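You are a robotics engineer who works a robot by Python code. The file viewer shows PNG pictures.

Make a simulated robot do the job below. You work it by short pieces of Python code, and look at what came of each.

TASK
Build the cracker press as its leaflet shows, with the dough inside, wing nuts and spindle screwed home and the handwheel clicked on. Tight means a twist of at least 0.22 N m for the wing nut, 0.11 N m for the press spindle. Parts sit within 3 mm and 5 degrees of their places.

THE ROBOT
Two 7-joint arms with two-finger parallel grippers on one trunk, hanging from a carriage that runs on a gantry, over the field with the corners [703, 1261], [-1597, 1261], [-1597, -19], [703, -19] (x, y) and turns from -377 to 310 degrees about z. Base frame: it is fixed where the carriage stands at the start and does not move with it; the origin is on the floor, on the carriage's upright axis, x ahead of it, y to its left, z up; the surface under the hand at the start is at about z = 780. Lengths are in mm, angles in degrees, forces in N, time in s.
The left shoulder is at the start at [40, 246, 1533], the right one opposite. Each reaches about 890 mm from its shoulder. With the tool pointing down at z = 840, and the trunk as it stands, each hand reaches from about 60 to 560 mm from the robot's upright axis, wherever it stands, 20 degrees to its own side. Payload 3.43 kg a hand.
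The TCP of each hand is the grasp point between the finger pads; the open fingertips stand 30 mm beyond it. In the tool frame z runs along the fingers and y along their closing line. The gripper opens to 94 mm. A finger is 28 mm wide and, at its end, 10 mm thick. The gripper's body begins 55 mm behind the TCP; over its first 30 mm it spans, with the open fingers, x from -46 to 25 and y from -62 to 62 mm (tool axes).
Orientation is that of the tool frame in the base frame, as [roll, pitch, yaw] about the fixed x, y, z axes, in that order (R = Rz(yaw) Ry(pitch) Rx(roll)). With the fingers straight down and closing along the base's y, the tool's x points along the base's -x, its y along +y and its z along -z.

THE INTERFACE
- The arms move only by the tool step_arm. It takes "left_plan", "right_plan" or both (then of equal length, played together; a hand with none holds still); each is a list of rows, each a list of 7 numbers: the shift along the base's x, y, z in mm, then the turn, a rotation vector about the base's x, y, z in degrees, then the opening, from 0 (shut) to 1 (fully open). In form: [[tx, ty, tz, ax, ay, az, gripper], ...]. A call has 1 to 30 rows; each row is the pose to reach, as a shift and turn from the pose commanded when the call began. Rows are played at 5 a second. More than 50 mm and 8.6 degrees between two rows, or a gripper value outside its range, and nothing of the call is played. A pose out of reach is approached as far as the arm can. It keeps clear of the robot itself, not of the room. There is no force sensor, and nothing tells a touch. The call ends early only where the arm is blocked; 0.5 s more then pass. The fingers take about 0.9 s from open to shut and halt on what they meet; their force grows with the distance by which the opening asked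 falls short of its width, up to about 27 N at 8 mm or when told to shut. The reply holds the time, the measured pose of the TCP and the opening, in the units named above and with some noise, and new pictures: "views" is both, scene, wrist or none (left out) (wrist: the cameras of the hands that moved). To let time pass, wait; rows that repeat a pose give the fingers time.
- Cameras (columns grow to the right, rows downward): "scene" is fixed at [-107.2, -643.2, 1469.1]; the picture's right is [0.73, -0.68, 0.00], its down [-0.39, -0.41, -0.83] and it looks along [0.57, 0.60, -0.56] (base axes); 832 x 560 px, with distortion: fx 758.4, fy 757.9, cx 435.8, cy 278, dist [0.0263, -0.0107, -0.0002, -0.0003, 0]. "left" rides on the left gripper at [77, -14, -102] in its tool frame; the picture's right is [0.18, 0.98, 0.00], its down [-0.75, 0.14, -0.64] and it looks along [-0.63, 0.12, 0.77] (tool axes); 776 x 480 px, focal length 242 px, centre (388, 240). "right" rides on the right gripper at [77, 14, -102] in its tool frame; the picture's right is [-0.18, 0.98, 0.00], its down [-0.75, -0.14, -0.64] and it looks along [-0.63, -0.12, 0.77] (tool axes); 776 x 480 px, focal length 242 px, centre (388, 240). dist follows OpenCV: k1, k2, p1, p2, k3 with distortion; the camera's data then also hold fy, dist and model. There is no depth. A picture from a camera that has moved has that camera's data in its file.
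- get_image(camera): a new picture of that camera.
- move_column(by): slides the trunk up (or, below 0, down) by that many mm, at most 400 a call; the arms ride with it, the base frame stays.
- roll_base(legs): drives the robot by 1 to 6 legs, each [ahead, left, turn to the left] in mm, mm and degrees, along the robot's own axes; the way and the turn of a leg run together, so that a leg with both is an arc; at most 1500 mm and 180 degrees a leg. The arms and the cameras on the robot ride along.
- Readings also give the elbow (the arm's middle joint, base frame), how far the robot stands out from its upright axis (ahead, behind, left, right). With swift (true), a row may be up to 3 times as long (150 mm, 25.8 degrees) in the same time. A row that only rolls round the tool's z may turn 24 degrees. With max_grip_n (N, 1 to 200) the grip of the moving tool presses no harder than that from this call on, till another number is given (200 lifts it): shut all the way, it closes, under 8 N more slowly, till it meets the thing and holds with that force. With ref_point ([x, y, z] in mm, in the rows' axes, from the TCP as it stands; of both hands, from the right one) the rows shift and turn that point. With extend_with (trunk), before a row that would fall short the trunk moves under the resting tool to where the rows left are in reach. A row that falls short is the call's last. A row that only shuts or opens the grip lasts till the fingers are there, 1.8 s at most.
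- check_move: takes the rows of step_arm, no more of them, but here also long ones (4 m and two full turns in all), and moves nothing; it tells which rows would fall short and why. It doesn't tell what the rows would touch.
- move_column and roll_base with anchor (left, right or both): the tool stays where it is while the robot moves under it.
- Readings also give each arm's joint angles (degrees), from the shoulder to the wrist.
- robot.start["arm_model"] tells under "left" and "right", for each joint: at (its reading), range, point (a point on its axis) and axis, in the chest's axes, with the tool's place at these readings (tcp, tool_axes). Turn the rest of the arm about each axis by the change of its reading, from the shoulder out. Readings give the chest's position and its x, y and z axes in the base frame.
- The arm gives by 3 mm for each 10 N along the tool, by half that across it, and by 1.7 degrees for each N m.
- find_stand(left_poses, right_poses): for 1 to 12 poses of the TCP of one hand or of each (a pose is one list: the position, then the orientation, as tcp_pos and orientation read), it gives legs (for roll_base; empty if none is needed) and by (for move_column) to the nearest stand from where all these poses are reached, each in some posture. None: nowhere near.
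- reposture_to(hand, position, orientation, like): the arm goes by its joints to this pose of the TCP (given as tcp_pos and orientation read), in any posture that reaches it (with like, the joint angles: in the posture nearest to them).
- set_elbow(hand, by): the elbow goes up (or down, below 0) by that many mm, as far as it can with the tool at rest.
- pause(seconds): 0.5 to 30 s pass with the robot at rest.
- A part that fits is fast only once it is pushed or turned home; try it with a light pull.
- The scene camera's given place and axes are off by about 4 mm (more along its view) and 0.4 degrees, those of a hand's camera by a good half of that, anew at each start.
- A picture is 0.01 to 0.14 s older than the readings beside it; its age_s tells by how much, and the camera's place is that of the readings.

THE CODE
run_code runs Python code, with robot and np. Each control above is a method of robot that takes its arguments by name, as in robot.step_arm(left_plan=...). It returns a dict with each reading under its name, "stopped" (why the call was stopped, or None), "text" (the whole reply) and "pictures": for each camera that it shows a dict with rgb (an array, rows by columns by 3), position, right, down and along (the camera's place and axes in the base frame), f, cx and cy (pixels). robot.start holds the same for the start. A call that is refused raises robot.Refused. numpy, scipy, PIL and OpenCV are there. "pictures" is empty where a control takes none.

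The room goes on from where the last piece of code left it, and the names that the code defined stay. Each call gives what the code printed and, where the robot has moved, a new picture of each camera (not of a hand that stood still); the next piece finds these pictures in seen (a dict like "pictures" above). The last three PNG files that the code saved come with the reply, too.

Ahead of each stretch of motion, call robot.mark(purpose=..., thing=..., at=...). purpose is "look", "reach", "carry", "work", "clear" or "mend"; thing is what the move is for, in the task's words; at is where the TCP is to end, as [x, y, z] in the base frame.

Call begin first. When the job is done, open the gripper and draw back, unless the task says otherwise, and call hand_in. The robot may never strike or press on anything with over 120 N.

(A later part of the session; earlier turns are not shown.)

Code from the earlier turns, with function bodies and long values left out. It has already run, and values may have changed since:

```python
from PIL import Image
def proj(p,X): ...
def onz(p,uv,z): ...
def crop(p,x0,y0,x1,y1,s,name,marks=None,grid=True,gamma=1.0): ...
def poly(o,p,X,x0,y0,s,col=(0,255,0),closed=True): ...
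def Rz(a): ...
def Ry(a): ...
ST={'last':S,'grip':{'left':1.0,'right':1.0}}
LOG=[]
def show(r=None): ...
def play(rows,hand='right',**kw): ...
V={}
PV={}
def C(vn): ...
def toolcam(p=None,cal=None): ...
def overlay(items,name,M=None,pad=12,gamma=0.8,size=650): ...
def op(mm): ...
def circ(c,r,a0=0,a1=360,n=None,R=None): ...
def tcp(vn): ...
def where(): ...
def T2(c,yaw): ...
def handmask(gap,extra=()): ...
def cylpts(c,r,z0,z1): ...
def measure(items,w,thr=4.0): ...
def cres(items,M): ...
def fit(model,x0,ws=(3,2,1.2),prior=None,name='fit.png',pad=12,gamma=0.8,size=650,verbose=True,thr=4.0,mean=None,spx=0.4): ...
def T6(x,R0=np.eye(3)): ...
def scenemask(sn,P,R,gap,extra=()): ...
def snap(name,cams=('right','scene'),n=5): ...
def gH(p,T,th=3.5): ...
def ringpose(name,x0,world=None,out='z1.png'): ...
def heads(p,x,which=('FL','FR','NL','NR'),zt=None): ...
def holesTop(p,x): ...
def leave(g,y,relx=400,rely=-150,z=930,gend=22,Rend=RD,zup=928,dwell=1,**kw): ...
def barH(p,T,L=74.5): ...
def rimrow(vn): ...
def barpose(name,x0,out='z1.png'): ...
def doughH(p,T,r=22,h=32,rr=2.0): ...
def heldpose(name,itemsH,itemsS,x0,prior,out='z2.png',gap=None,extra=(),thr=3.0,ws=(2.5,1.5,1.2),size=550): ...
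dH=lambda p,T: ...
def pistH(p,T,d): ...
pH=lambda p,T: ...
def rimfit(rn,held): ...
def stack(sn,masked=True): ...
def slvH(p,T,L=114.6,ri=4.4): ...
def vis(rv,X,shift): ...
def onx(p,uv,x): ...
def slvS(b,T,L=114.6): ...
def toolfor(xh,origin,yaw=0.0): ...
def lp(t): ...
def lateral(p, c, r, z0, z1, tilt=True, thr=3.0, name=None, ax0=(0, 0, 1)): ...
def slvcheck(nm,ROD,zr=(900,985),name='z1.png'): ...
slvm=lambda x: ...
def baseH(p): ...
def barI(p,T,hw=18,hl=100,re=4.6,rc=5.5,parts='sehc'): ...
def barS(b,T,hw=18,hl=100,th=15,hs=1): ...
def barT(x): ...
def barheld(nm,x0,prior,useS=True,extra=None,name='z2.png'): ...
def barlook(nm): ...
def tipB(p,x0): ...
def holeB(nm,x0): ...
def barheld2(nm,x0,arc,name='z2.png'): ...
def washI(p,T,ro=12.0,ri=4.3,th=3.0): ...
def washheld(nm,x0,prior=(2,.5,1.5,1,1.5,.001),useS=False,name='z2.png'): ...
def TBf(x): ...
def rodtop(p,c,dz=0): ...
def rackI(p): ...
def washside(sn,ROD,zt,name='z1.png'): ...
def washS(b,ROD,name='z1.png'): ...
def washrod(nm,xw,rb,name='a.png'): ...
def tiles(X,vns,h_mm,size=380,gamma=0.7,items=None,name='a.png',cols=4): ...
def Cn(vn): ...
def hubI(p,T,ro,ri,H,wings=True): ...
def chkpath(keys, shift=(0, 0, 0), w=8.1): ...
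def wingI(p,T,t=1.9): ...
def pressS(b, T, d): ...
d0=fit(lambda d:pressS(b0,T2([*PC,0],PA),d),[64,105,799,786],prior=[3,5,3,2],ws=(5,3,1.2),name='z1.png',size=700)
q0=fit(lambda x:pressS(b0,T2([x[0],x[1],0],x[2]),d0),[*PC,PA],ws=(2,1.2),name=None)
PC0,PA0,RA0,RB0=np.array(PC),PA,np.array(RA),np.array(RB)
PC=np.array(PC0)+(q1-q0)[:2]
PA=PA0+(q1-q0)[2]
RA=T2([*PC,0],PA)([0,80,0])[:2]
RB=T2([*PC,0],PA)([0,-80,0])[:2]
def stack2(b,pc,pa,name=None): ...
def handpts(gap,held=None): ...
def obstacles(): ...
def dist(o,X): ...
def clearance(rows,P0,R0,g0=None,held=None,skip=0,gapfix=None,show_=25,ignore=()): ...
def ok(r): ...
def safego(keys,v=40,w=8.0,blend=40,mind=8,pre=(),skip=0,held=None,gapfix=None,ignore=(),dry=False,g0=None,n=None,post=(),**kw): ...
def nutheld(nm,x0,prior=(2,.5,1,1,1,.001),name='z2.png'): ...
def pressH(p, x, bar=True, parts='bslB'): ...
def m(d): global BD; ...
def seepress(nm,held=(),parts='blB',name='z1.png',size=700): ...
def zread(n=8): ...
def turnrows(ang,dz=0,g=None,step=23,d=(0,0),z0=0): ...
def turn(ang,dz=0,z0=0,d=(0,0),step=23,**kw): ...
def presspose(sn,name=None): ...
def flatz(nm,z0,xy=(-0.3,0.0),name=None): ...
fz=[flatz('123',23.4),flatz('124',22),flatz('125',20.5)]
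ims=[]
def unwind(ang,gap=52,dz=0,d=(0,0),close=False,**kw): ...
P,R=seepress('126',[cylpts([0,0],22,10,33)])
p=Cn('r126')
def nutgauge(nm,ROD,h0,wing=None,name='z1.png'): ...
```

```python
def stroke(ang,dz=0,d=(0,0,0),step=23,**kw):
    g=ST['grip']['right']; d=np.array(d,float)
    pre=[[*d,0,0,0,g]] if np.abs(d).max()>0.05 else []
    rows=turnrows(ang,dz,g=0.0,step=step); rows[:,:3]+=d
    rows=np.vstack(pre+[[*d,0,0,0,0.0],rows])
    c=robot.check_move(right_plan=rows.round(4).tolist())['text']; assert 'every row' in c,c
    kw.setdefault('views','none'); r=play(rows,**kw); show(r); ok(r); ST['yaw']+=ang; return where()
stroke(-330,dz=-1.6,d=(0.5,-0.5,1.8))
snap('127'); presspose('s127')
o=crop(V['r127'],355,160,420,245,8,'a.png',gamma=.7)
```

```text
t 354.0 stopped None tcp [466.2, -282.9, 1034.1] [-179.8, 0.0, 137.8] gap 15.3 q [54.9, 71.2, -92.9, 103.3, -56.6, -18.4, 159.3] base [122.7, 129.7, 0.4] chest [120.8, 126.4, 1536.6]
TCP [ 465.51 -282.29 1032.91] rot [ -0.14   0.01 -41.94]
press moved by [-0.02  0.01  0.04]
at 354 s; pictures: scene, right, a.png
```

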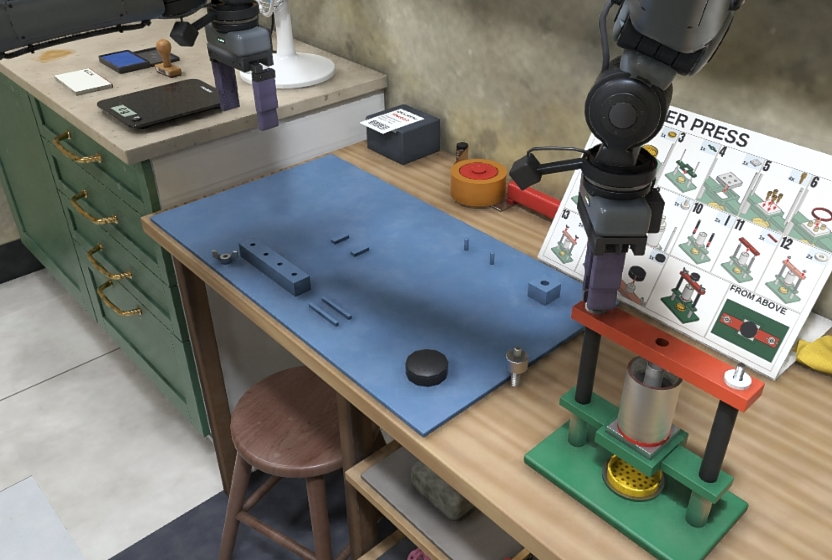

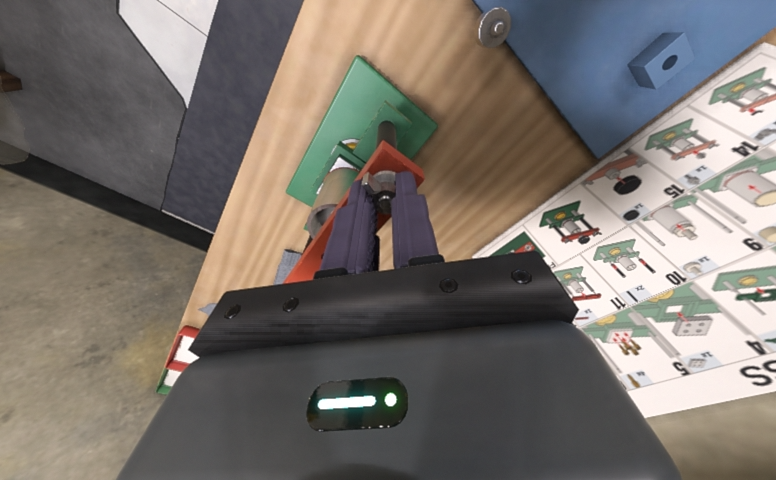

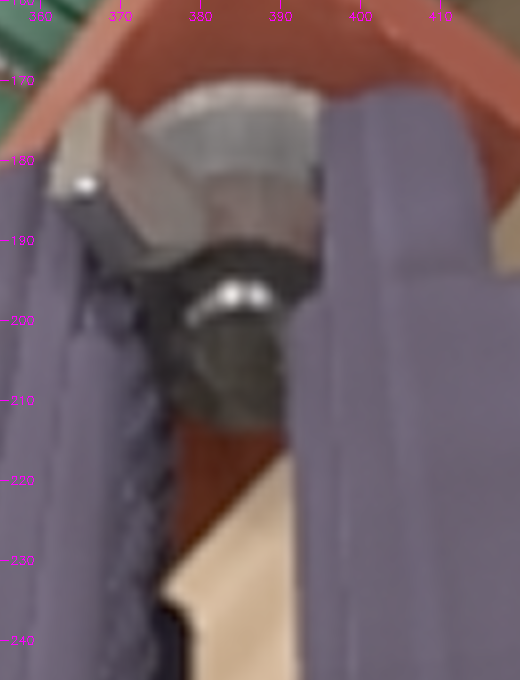

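```python
unwind(330,dz=-0.3)
snap('128'); P,R=seepress('128',[cylpts([0,0],22,10,33)],name=None)
print('TCP - rod',P-[*RA,1012.3])
def hubz(nm,ROD,wing,z0,name=None):
    p=C('r'+nm); p['mask']=handmask(V['r'+nm]['read']['right_finger_gap']-2); A=np.degrees(np.arctan2(p['position'][1]-ROD[1],p['position'][0]-ROD[0]))
    d=np.array([np.cos(np.radians(A)),np.sin(np.radians(A)),0]); e=np.array([-d[1],d[0],0])
    m=lambda x:[(p,circ(np.r_[ROD,x[0]]+e*x[1],x[2],wing+a,wing+a+120,20)) for a in (30,210)]
    x=fit(m,[z0,0,8.7],prior=[3,1,.2],ws=(2.5,1.5,1.2),name=name,thr=1.5,size=500,pad=22); return x
hubz('126',RA,323,1011.4,'z1.png'); hubz('128',RA,339,1009.8,'z2.png')
o1=crop(V['r126'],345,160,425,240,9,None,gamma=.7); o2=crop(V['r128'],345,160,425,240,9,None,gamma=.7); Image.fromarray(np.hstack([o1,o2])).save('b.png')
```

```text
t 358.4 stopped None tcp [466.6, -282.5, 1031.7] [-179.7, 0.2, 108.2] gap 52.0 q [82.5, 67.1, -128.5, 104.5, -46.4, -13.3, -164.5] base [122.7, 129.7, 0.4] chest [121.0, 125.9, 1535.8]
TCP [ 466.77 -282.   1031.34] rot [ -0.32  -0.16 -71.78]
fit [-0.07 -0.12  0.62  0.06 -0.01 -0.13] sd [0.24 0.23 0.37 0.04 0.04 0.08] n 92 med 0.22
TCP vs press map [ 466.55 -282.03 1031.87] [ -0.26  -0.14 -71.91]
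TCP - rod [ 0.81  0.15 19.57]
fit [1011.51   -0.46    8.42] sd [0.12 0.08 0.05] n 40 med 0.10
fit [1010.37   -0.35    8.36] sd [0.11 0.09 0.05] n 40 med 0.08
at 358 s; pictures: scene, right, z1.png, z2.png, b.png
```

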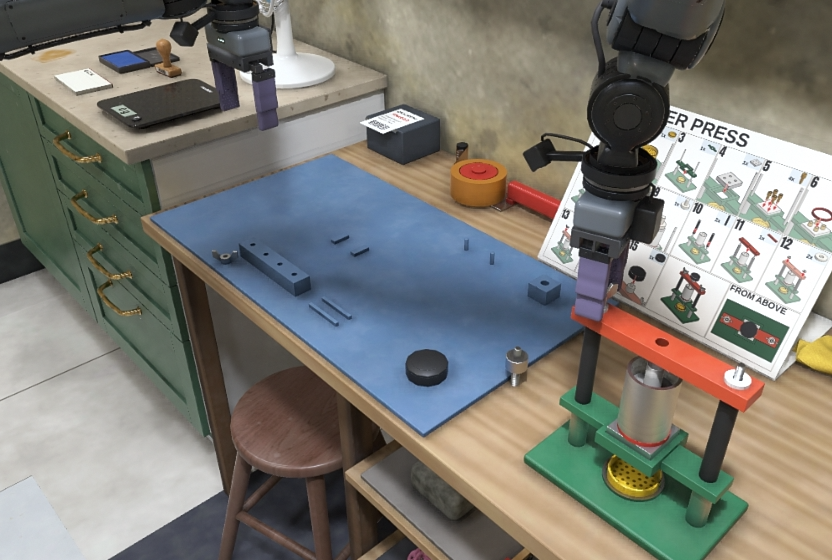

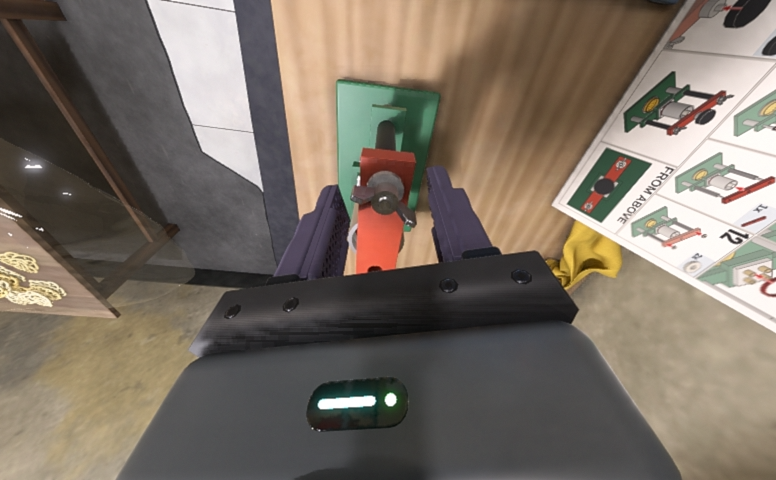

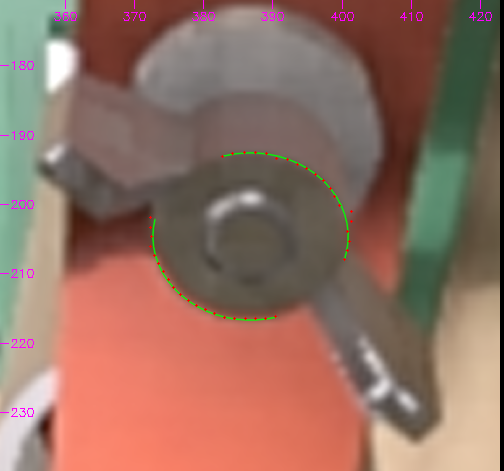

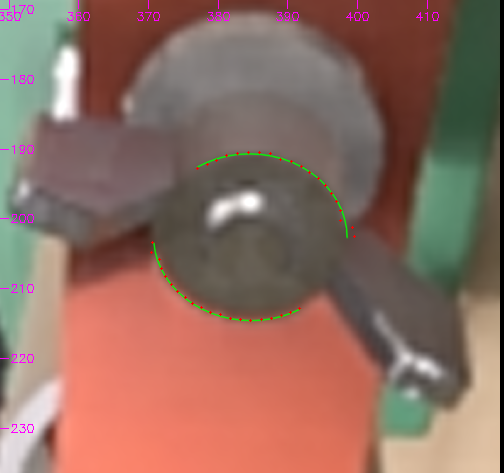

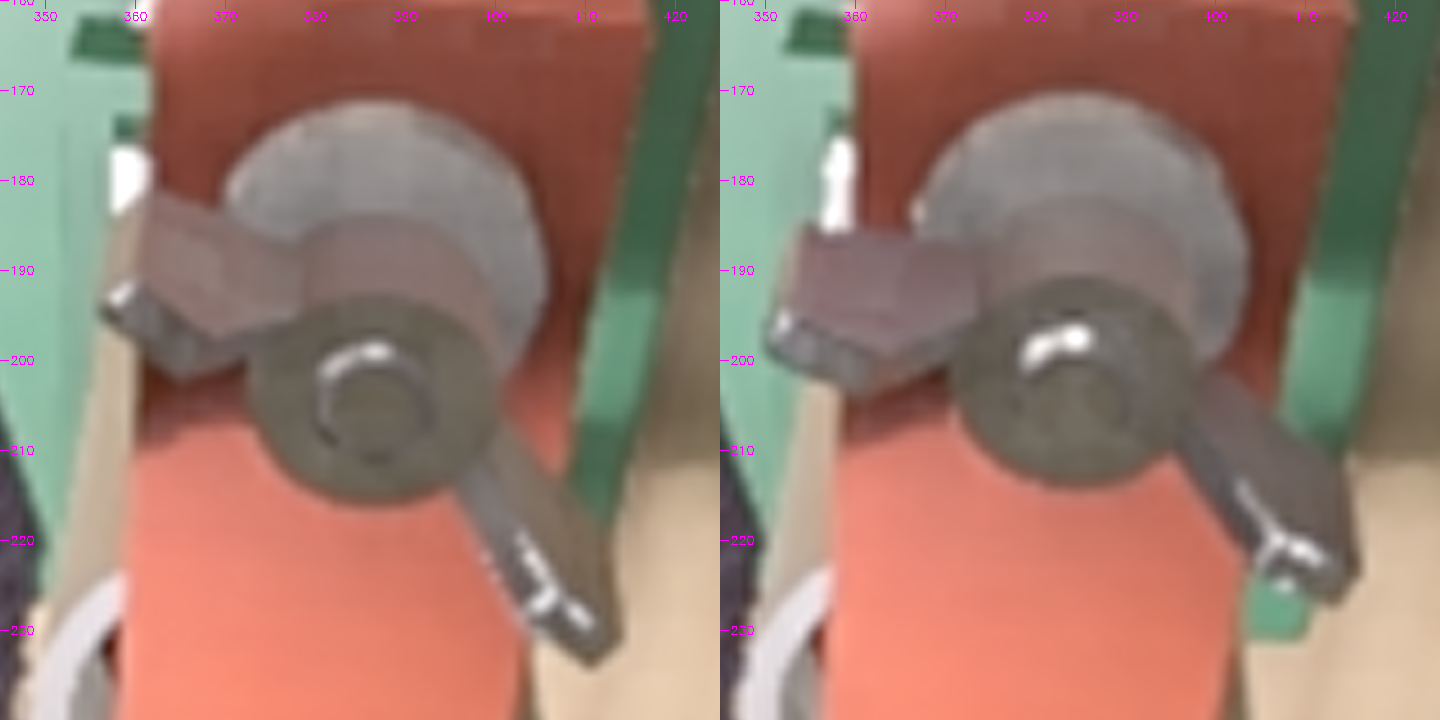

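```python
stroke(-330,dz=-1.2,d=(-0.2,0,0.6))
snap('129'); presspose('s129'); g=ST['last']['right_finger_gap']
assert g<18,g
unwind(330)
stroke(-330,dz=-1.25)
snap('130'); presspose('s130')
unwind(330)
snap('131'); P,R=seepress('131',[cylpts([0,0],22,10,33)],name=None)
print('TCP - rod',P-[*RA,1012.3]); hubz('131',RA,339,1007.9,'z2.png')
```

```text
t 363.0 stopped None tcp [465.6, -283.3, 1030.3] [-179.9, 0.2, 138.0] gap 15.1 q [56.3, 71.0, -94.8, 103.2, -55.8, -18.4, 159.4] base [122.7, 129.7, 0.4] chest [121.0, 126.2, 1536.2]
TCP [ 465.83 -282.55 1030.73] rot [ -0.19  -0.17 -41.97]
press moved by [-0.02  0.01  0.04]
t 367.5 stopped None tcp [465.8, -283.4, 1030.8] [-179.8, 0.0, 108.2] gap 52.0 q [82.3, 67.2, -128.1, 104.3, -46.6, -13.0, -164.9] base [122.6, 129.7, 0.4] chest [120.7, 125.9, 1535.8]
TCP [ 465.98 -282.22 1030.69] rot [ -0.21   0.16 -71.75]
t 371.9 stopped None tcp [466.7, -283.3, 1029.9] [-179.6, 0.0, 138.1] gap 14.9 q [55.4, 70.8, -93.9, 102.7, -56.1, -18.4, 159.2] base [122.7, 129.7, 0.4] chest [120.5, 127.1, 1537.4]
TCP [ 466.2  -282.25 1029.77] rot [ -0.22   0.04 -41.96]
press moved by [-0.03  0.01  0.05]
t 376.4 stopped None tcp [465.8, -283.0, 1031.4] [-180.0, 0.3, 108.1] gap 51.9 q [81.3, 66.9, -127.9, 103.9, -45.7, -13.5, -164.9] base [122.7, 129.7, 0.4] chest [119.7, 126.6, 1539.7]
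TCP [ 465.5  -282.06 1030.56] rot [ -0.13  -0.2  -71.99]
fit [ 0.96  0.09  0.11  0.03 -0.04 -0.02] sd [0.24 0.23 0.37 0.04 0.04 0.08] n 91 med 0.23
TCP vs press map [ 466.5  -281.92 1030.64] [ -0.08  -0.22 -72.01]
TCP - rod [ 0.77  0.26 18.34]
fit [1008.07   -0.34    8.34] sd [0.11 0.09 0.05] n 40 med 0.09
at 376 s; pictures: scene, z2.png
```

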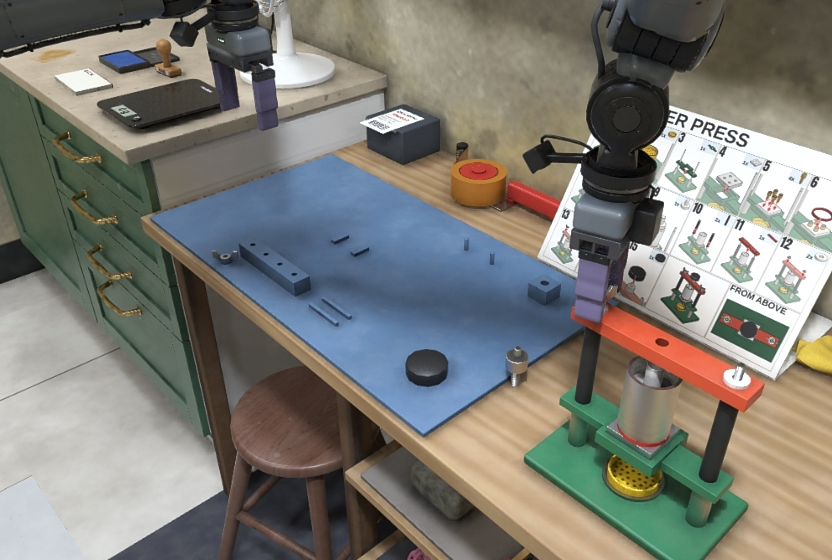

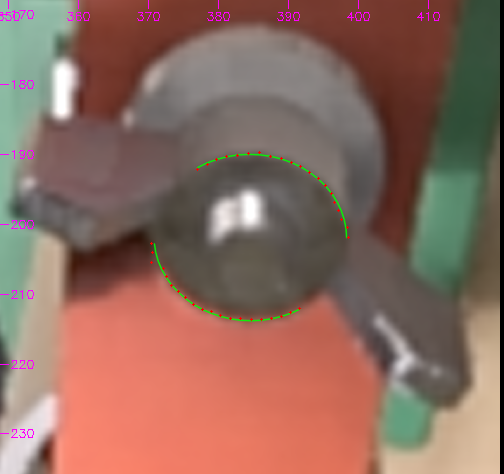

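```python
def washxy(sn,ROD,name=None,mask=False):
    b=C(sn) if mask else Cn(sn); A=np.degrees(np.arctan2(b['position'][1]-ROD[1],b['position'][0]-ROD[0]))
    def m(x):
        T=T2(x[:3],0); return [(b,T(circ([0,0,0],x[3],A+90,A+150,10))),(b,T(circ([0,0,0],x[3],A+210,A+270,10))),(b,T(circ([0,0,-4],x[3],A-80,A+80,24))),(b,T(circ([0,0,0],x[3],A-70,A+70,24)))]
    x=fit(m,[ROD[0],ROD[1],996.2,12.1],prior=[2,2,.05,.2],ws=(2,1.5,1.2),name=name,size=500,thr=3,verbose=False); print(sn,'washer - rod',x[:2]-ROD,x[3]); return x
wa=washxy('s116',RA,'z1.png'); wb=washxy('s116',RB); washxy('s117',RA); washxy('s118',RA);washxy('s118',RB)
def gapgauge(nm,ROD,woff,wing,z0,name='z2.png'):
    p=C('r'+nm); p['mask']=handmask(V['r'+nm]['read']['right_finger_gap']-2); A=np.degrees(np.arctan2(p['position'][1]-ROD[1],p['position'][0]-ROD[0]))
    e=np.array([-np.sin(np.radians(A)),np.cos(np.radians(A)),0]); d=np.array([e[1],-e[0],0])
    def m(x):
        h=np.r_[ROD,x[0]]+e*x[1]; w=np.r_[ROD,x[3]]+d*(d[:2]@woff)+e*x[4]
        return [(p,circ(h,x[2],wing+a,wing+a+120,20)) for a in (30,210)]+[(p,circ(w-[0,0,4],12,A-40,A+40,20)),(p,circ(w,12,A-105,A-80,8))]
    x=fit(m,[z0,0,8.4,996.2,0],prior=[3,1,.2,2,1],ws=(2.5,1.5,1.2),name=name,thr=1.5,size=600,pad=14); print('hub top - washer top %.2f'%(x[0]-x[3]),'washer-hub lateral',e[:2]*(x[4]-x[1])); return x
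for nm,z,w in (('126',1011.5,323),('128',1010.4,339),('131',1008.1,339)): gapgauge(nm,RA,wa[:2]-RA,w,z)
```

```text
s116 washer - rod [0.2  0.67] 12.196643301245006
s116 washer - rod [ 0.11 -0.22] 12.150921336430049
s117 washer - rod [0.2  0.67] 12.18028155517938
s118 washer - rod [0.19 0.66] 12.183840509079799
s118 washer - rod [ 0.14 -0.24] 12.118195231495996
fit [1011.52   -0.46    8.4   996.58   -0.5 ] sd [0.11 0.08 0.05 0.15 0.09] n 68 med 0.10
hub top - washer top 14.94 washer-hub lateral [0.04 0.  ]
fit [1010.38   -0.36    8.34  996.57   -0.36] sd [0.11 0.09 0.05 0.17 0.1 ] n 66 med 0.10
hub top - washer top 13.81 washer-hub lateral [0. 0.]
fit [1008.08   -0.35    8.32  996.83   -0.48] sd [0.1  0.09 0.05 0.15 0.08] n 68 med 0.08
hub top - washer top 11.25 washer-hub lateral [0.13 0.01]
at 376 s; pictures: z1.png, z2.png
```

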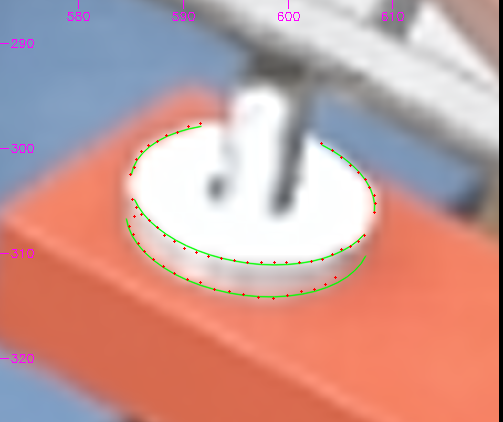

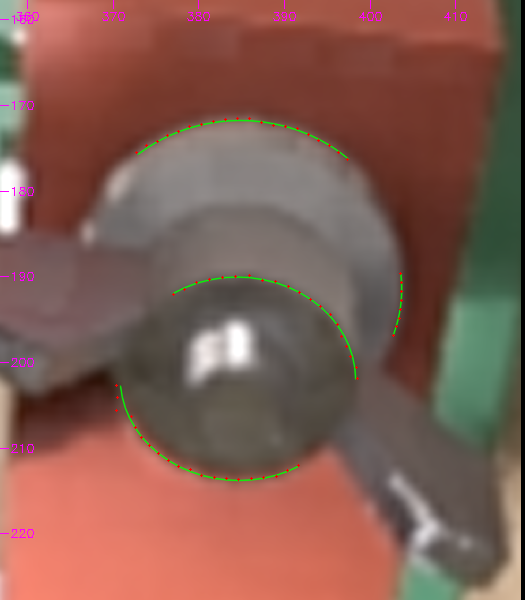

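```python
stroke(-214,dz=-0.9,d=(-0.3,-0.1,-0.8))
snap('132'); presspose('s132'); assert ST['last']['right_finger_gap']<17.5
unwind(218)
snap('133'); P,R=seepress('133',[cylpts([0,0],22,10,33)],name=None); print('TCP - rod',P-[*RA,1012.3])
gapgauge('133',RA,wa[:2]-RA,275,1007.2)
crop(V['r133'],345,160,425,245,9,'b.png',gamma=.7);
```

```text
t 380.2 stopped None tcp [462.5, -269.5, 1027.5] [179.7, 1.7, -105.9] gap 0.1 q [62.8, 70.4, -104.0, 103.8, -51.8, -16.3, 44.6] base [122.5, 129.7, 0.3] chest [121.1, 128.8, 1538.0]
TCP [ 462.32 -268.76 1026.28] rot [ 1.29 -1.11 74.05]
press moved by [-1.96 -3.23 -0.36]
t 383.6 stopped None tcp [474.1, -288.1, 1031.0] [179.1, 1.6, 111.2] gap 53.4 q [82.5, 67.2, -128.7, 104.2, -45.3, -14.5, -168.1] base [122.8, 129.8, 0.4] chest [121.3, 126.6, 1535.3]
TCP [ 474.13 -286.93 1030.95] rot [ -0.01  -1.89 -68.85]
fit [-0.79  1.48 -0.18  0.04 -0.   -0.07] sd [0.32 0.27 0.46 0.05 0.06 0.11] n 35 med 0.46
TCP vs press map [ 473.24 -285.39 1030.72] [  0.03  -1.87 -68.93]
TCP - rod [ 7.5  -3.22 18.42]
fit [1007.55   -1.44    8.55  995.03   -0.02] sd [0.27 0.12 0.09 0.26 0.16] n 44 med 0.44
hub top - washer top 12.51 washer-hub lateral [-1.41 -0.14]
at 384 s; pictures: scene, right, z2.png, b.png
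```

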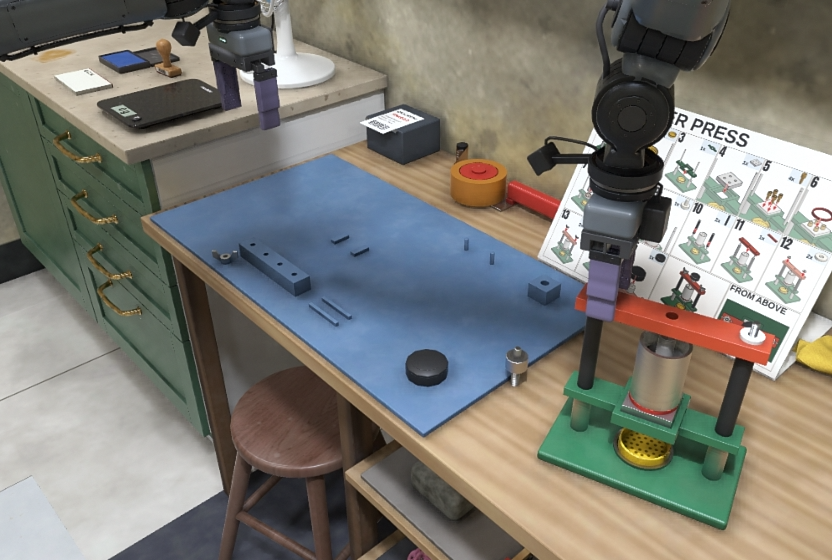

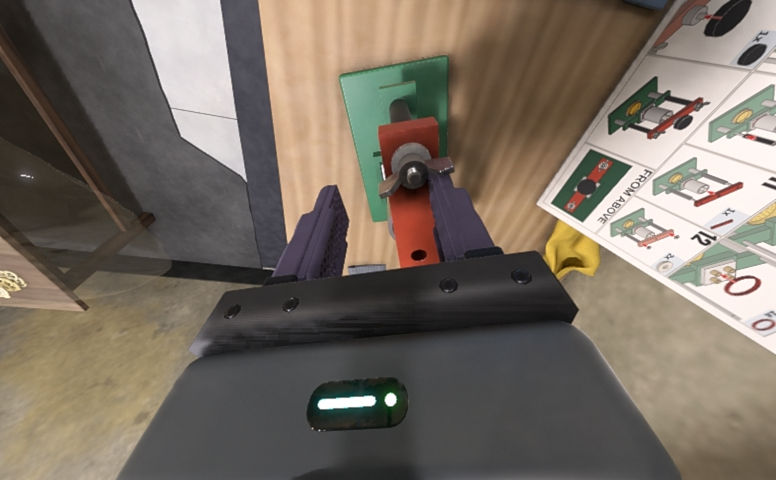

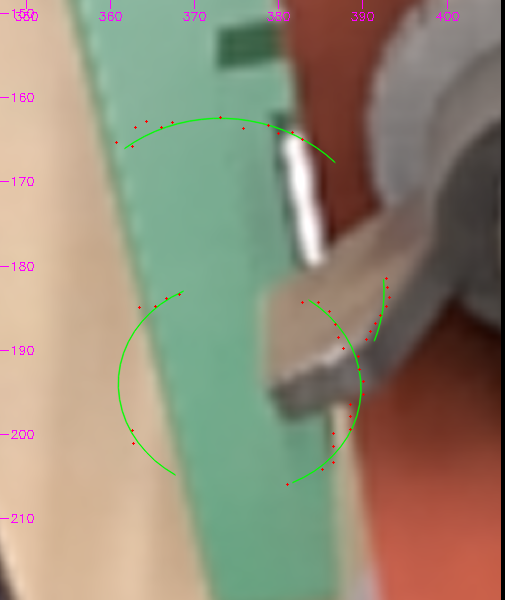

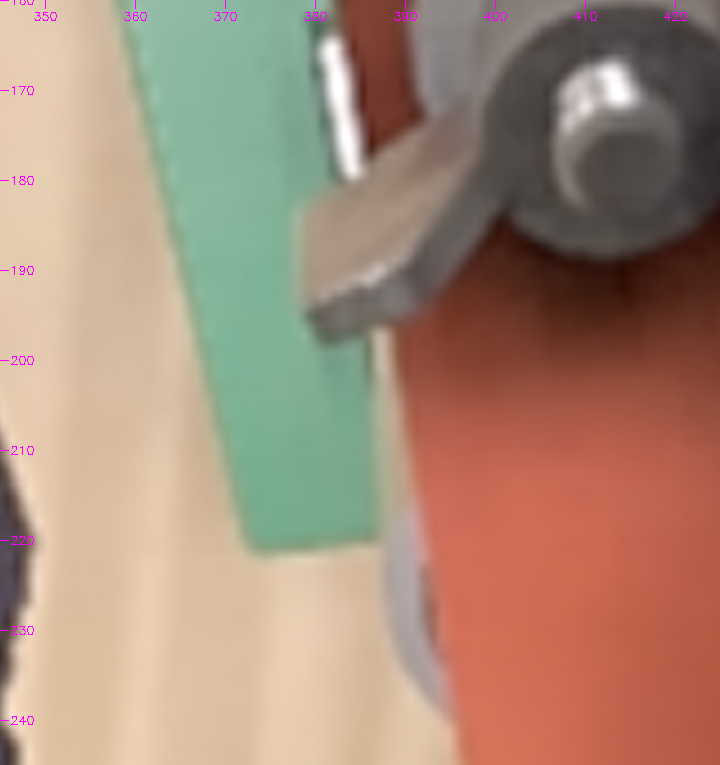

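```python
o1=crop(V['s132'],515,200,800,560,2.8,None,grid=False); o2=crop(V['s133'],515,200,800,560,2.8,None,grid=False); Image.fromarray(np.hstack([o1,o2])).save('a.png')
o1=crop(V['r132'],300,20,480,280,4,None,gamma=.7); o2=crop(V['r133'],320,40,500,300,4,None,gamma=.7); Image.fromarray(np.hstack([o1,o2])).save('b.png')
print(LOG[-2]['text'][-700:])
```

```text
8, 330.9, 1066.9]
left_orientation: [-179.9, 0.2, -179.5]
left_finger_gap: 93.9
left_joint angles: [-21.4, 3.3, -9.2, 123.8, -0.3, -101.8, 10.1]
left_elbow: [62.8, 386.7, 1210.2]
right_tcp_pos: [462.5, -269.5, 1027.5]
right_orientation: [179.7, 1.7, -105.9]
right_finger_gap: 0.1
right_joint angles: [62.8, 70.4, -104.0, 103.8, -51.8, -16.3, 44.6]
right_elbow: [287.6, -428.3, 1465.6]
right joints allow a turn about the tool's z of: [130.0, -220.0]
trunk travel left (down, up): [-690.0, 91.0]
robot x, y, heading: [122.5, 129.7, 0.3]
stands out: [407.0, 122.0, 320.0, 626.0]
chest position: [121.1, 128.8, 1538.0]
chest axes: [[1.0, 0.0059, -0.0005], [-0.0059, 1.0, 0.0029], [0.0006, -0.0029, 1.0]]
at 384 s; pictures: a.png, b.png
```

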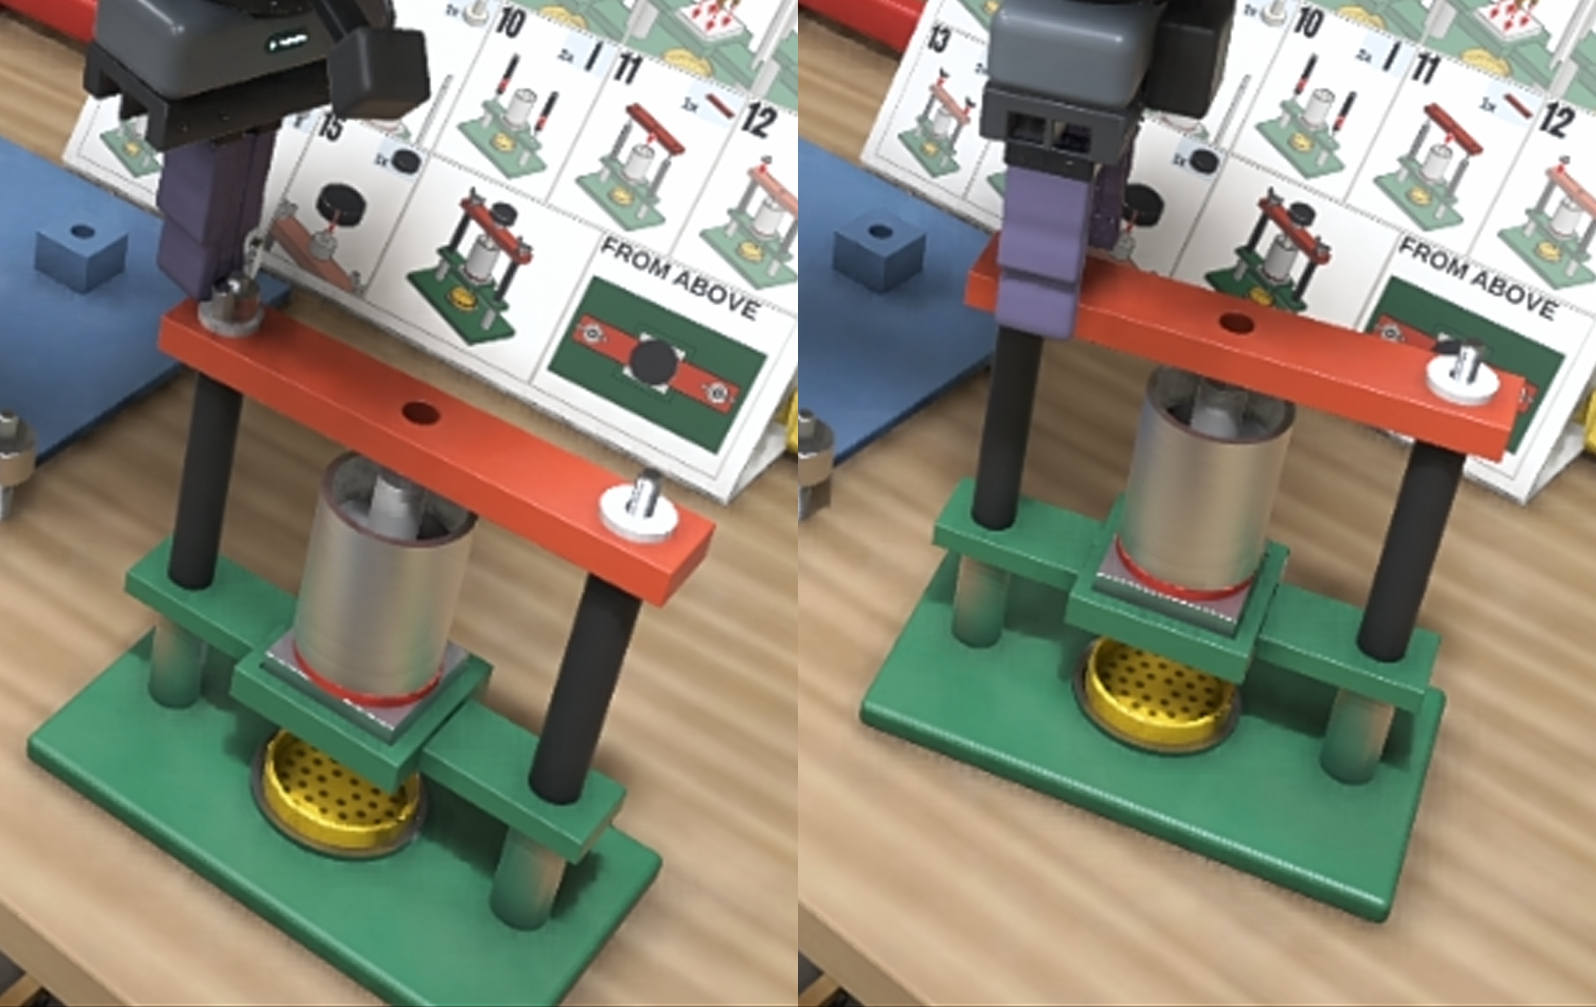

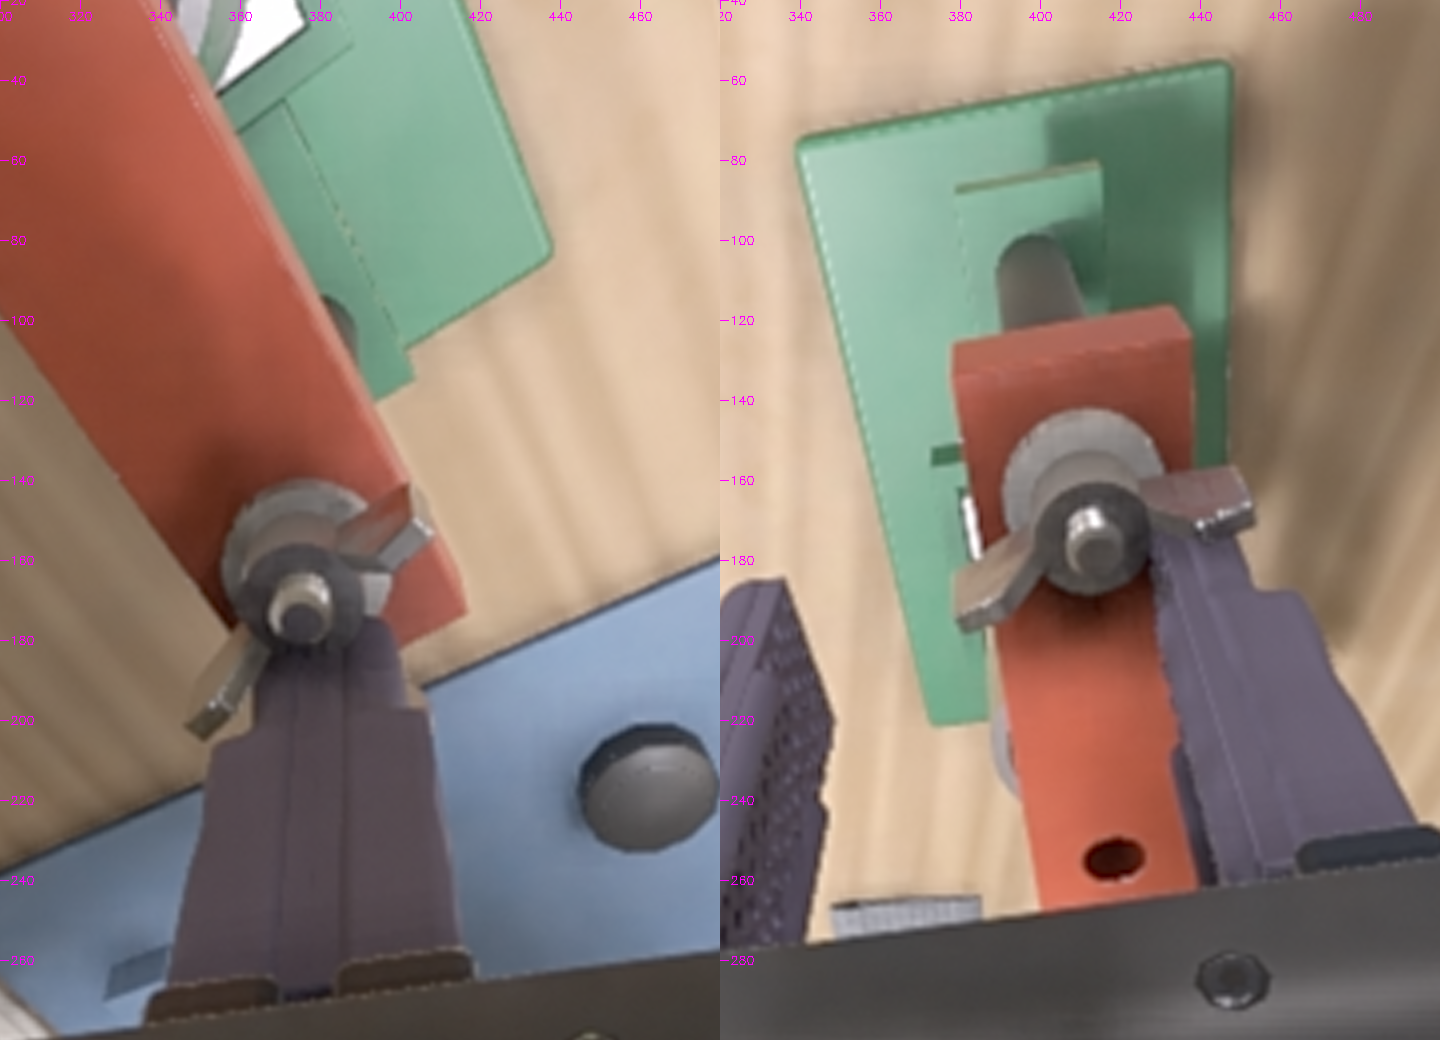

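```python
def pressfit(sn,x0,name='z1.png',tilt=False,ws=(6,4,2,1.2)):
    P,R=tcp('r'+sn[1:]); scenemask(sn,P,R,V['r'+sn[1:]]['read']['right_finger_gap']); b=C(sn)
    def m(x):
        T=T6(np.r_[x[0],x[1],785+x[5],x[3],x[4],0],Rz(x[2])); return pressS(b,lambda X:T(np.array(X,float)-[0,0,785]),d0)
    s_=1.0 if tilt else 0.001
    x=fit(m,[*x0,0,0,0],prior=[10,10,10,s_,s_,s_],ws=ws,name=name,size=700); x[:3]-=(q0-np.r_[PC0,PA0]); return x
b=Cn('s133')
cA=onz(b,(587.5,386.5),861); cB=onz(b,(723,432.5),861); print(cA,cB)
c0=(cA+cB)/2; a0=np.degrees(np.arctan2(*(cA-cB)[[1,0]]))-90; print(c0,a0)
q133=pressfit('s133',[c0[0],c0[1],a0]); q133t=pressfit('s133',q133[:3],None,True,(2,1.2))
q132=pressfit('s132',[PC[0]-2,PC[1]-3,PA],'z2.png',True)
for nm,uvs,uc in (('131',[(353,197.5),(410,222)],(384.5,202)),('132',[(351,199.5),(403,155.5)],(376,169.5)),('133',[(384,195),(447,169.5)],(412.5,174.5))):
    PV.pop('r'+nm,None); p=Cn('r'+nm); a,b_=[onz(p,uv,1017) for uv in uvs]; print(nm,'wing dir',np.degrees(np.arctan2(*(a-b_)[[1,0]]))%180,'span',np.linalg.norm(a-b_),'hub',onz(p,uc,1007),'tcp',tcp('r'+nm)[0])
```

```text
[ 486.8  -273.19  861.  ] [ 536.74 -420.65  861.  ]
[ 511.77 -346.92  861.  ] 18.71028798201384
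fit [ 513.17 -343.98   18.6     0.      0.     -0.  ] sd [0.08 0.06 0.07 0.   0.   0.  ] n 250 med 0.19
fit [ 511.91 -345.25   18.59    0.13   -0.15    1.95] sd [0.32 0.16 0.07 0.02 0.04 0.38] n 248 med 0.16
fit [ 461.52 -369.46    2.99    0.01    0.01    0.44] sd [0.27 0.13 0.07 0.02 0.04 0.34] n 242 med 0.13
131 wing dir 159.96109711286033 span 36.7028237974256 hub [ 465.11 -282.71 1007.  ] tcp [ 465.5  -282.06 1030.56]
132 wing dir 14.962807693364915 span 36.00661296919913 hub [ 456.51 -290.48 1007.  ] tcp [ 462.32 -268.76 1026.28]
133 wing dir 34.492009038982815 span 35.66801933430413 hub [ 486.86 -267.65 1007.  ] tcp [ 474.13 -286.93 1030.95]
at 384 s; pictures: z1.png, z2.png
```

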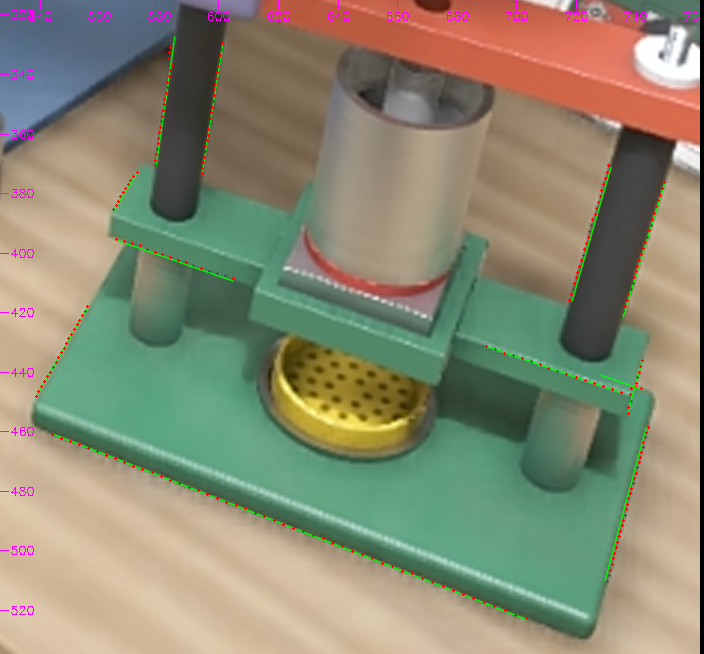

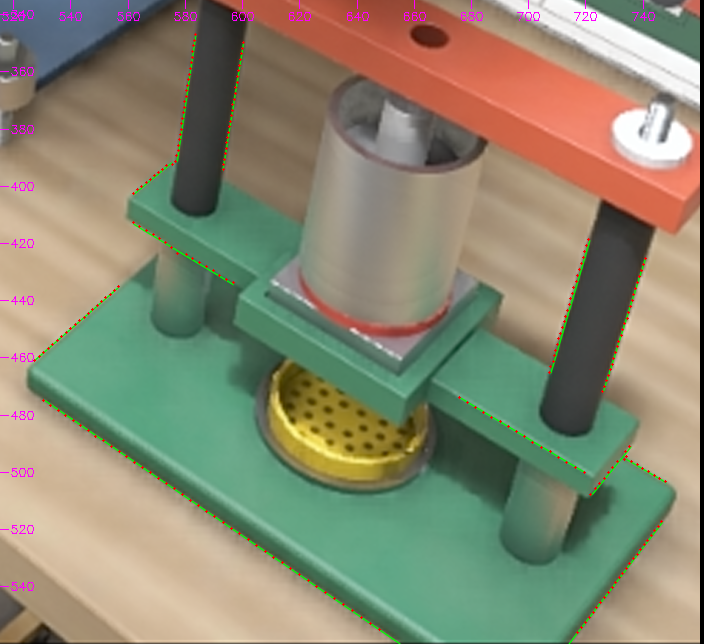

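```python
def protr(nm,uc,wing,h0,name):
    p=Cn('r'+nm); c0=onz(p,uc,1007.5); A=np.degrees(np.arctan2(p['position'][1]-c0[1],p['position'][0]-c0[0]))
    def m(x):
        h=np.array([x[0],x[1],1007.5]); c=h+[0,0,x[2]]
        return [(p,circ(h,x[3],wing+a,wing+a+120,20)) for a in (30,210)]+[(p,circ(c,x[4],n=24)),(p,circ(h-[0,0,x[5]],x[3],A-30,A+30,10))]
    x=fit(m,[c0[0],c0[1],h0,8.4,3.0,10.5],prior=[1,1,2,.2,.1,1],ws=(2,1.5,1.2),name=None,thr=1.0)
    uv=proj(p,c0)[0]; o=crop(p,uv[0]-25,uv[1]-35,uv[0]+25,uv[1]+20,10,None,gamma=.6); o2=o.copy()
    for it in m(x): poly(o2,p,it[1],uv[0]-25,uv[1]-35,10,(0,255,0),False)
    return np.vstack([o,o2])
Image.fromarray(np.hstack([protr('131',(384.5,202),160,5.2,None),protr('132',(376,169.5),15,5.7,None),protr('133',(412.5,174.5),34.5,5.7,None)])).save('a.png')
```

```text
fit [ 465.1  -282.59    3.09    8.35    3.04   11.09] sd [0.07 0.06 0.24 0.05 0.07 0.25] n 73 med 0.15
fit [ 456.91 -290.07    5.88    8.3     2.98   10.97] sd [0.08 0.06 0.24 0.05 0.06 0.28] n 74 med 0.19
fit [ 487.3  -267.57    5.      8.46    2.99   11.41] sd [0.06 0.05 0.22 0.04 0.06 0.25] n 74 med 0.11
at 384 s; pictures: a.png
```

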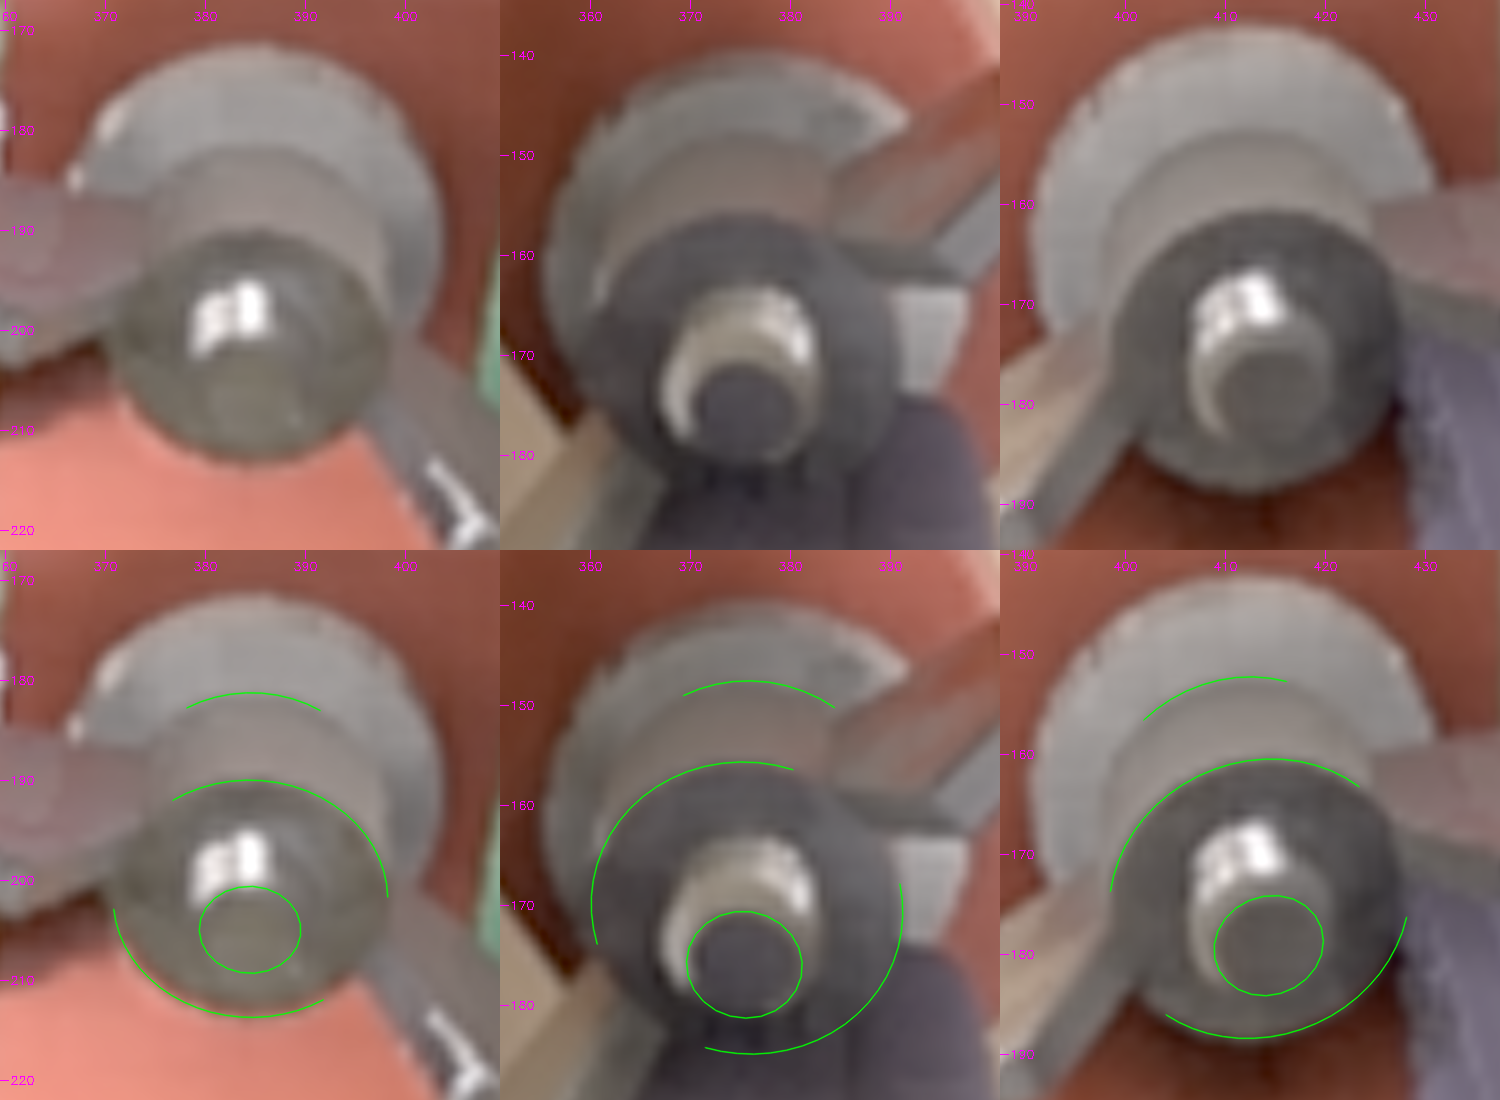

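```python
def setpress(q):
    global PC,PA,RA,RB
    PC=np.array(q[:2],float); PA=float(q[2]); RA=T2([*PC,0],PA)([0,80,0])[:2]; RB=T2([*PC,0],PA)([0,-80,0])[:2]; print('press',PC,PA,'rods',RA,RB,'from start %.1f mm'%np.linalg.norm(PC-PC0))
setpress(q133)
robot.mark(purpose='mend',thing='wing nut 1, squeezed out of the fingers',at=[float(RA[0]),float(RA[1]),1029])
Cm=np.array([466.0,-282.1]); N=np.array([487.3,-267.9]); tx=np.array([-0.375,0.927]); ty=np.array([0.927,0.375]); g=op(54)
pts=[(Cm+[5,-3.5],0),(N-16*tx-15*ty,0),(N-15.5*tx-7*ty,0),(N-12*tx-0.5*ty,0),(N-4*tx,0),(N,0),(N,0)]
rows=[[*(p_-Cm),0.4,0,0,a,g] for p_,a in pts]
r=ok(play(rows,views='none')); show(r); snap('134'); P,R=where()
q=pressfit('s134',np.r_[PC,PA],None,ws=(3,2,1.2)); setpress(q)
P,R=seepress('134',[cylpts([0,0],22,10,33)]); print('TCP - rod',P-[*RA,1012.3])
```

```text
press [ 513.21 -344.02] 18.590227548072463 rods [ 487.71 -268.19] [ 538.72 -419.84] from start 47.4 mm
t 385.1 stopped None tcp [486.1, -268.7, 1028.8] [-179.8, 0.0, 112.2] gap 54.3 q [82.0, 63.2, -127.1, 102.1, -47.1, -11.9, -166.5] base [122.7, 129.7, 0.4] chest [121.0, 128.0, 1533.5]
TCP [ 486.11 -267.75 1028.83] rot [ -0.23  -0.03 -67.72]
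fit [ 513.18 -343.98   18.59    0.      0.     -0.  ] sd [0.08 0.06 0.07 0.   0.   0.  ] n 250 med 0.18
press [ 513.21 -344.02] 18.588149617954485 rods [ 487.71 -268.2 ] [ 538.72 -419.85] from start 47.4 mm
fit [ 0.62  0.48  0.69  0.1   0.01 -0.11] sd [0.25 0.22 0.35 0.04 0.04 0.09] n 95 med 0.21
TCP vs press map [ 486.58 -267.12 1029.39] [ -0.15   0.03 -67.83]
TCP - rod [-1.13  1.07 17.09]
at 385 s; pictures: scene, right, z1.png
```

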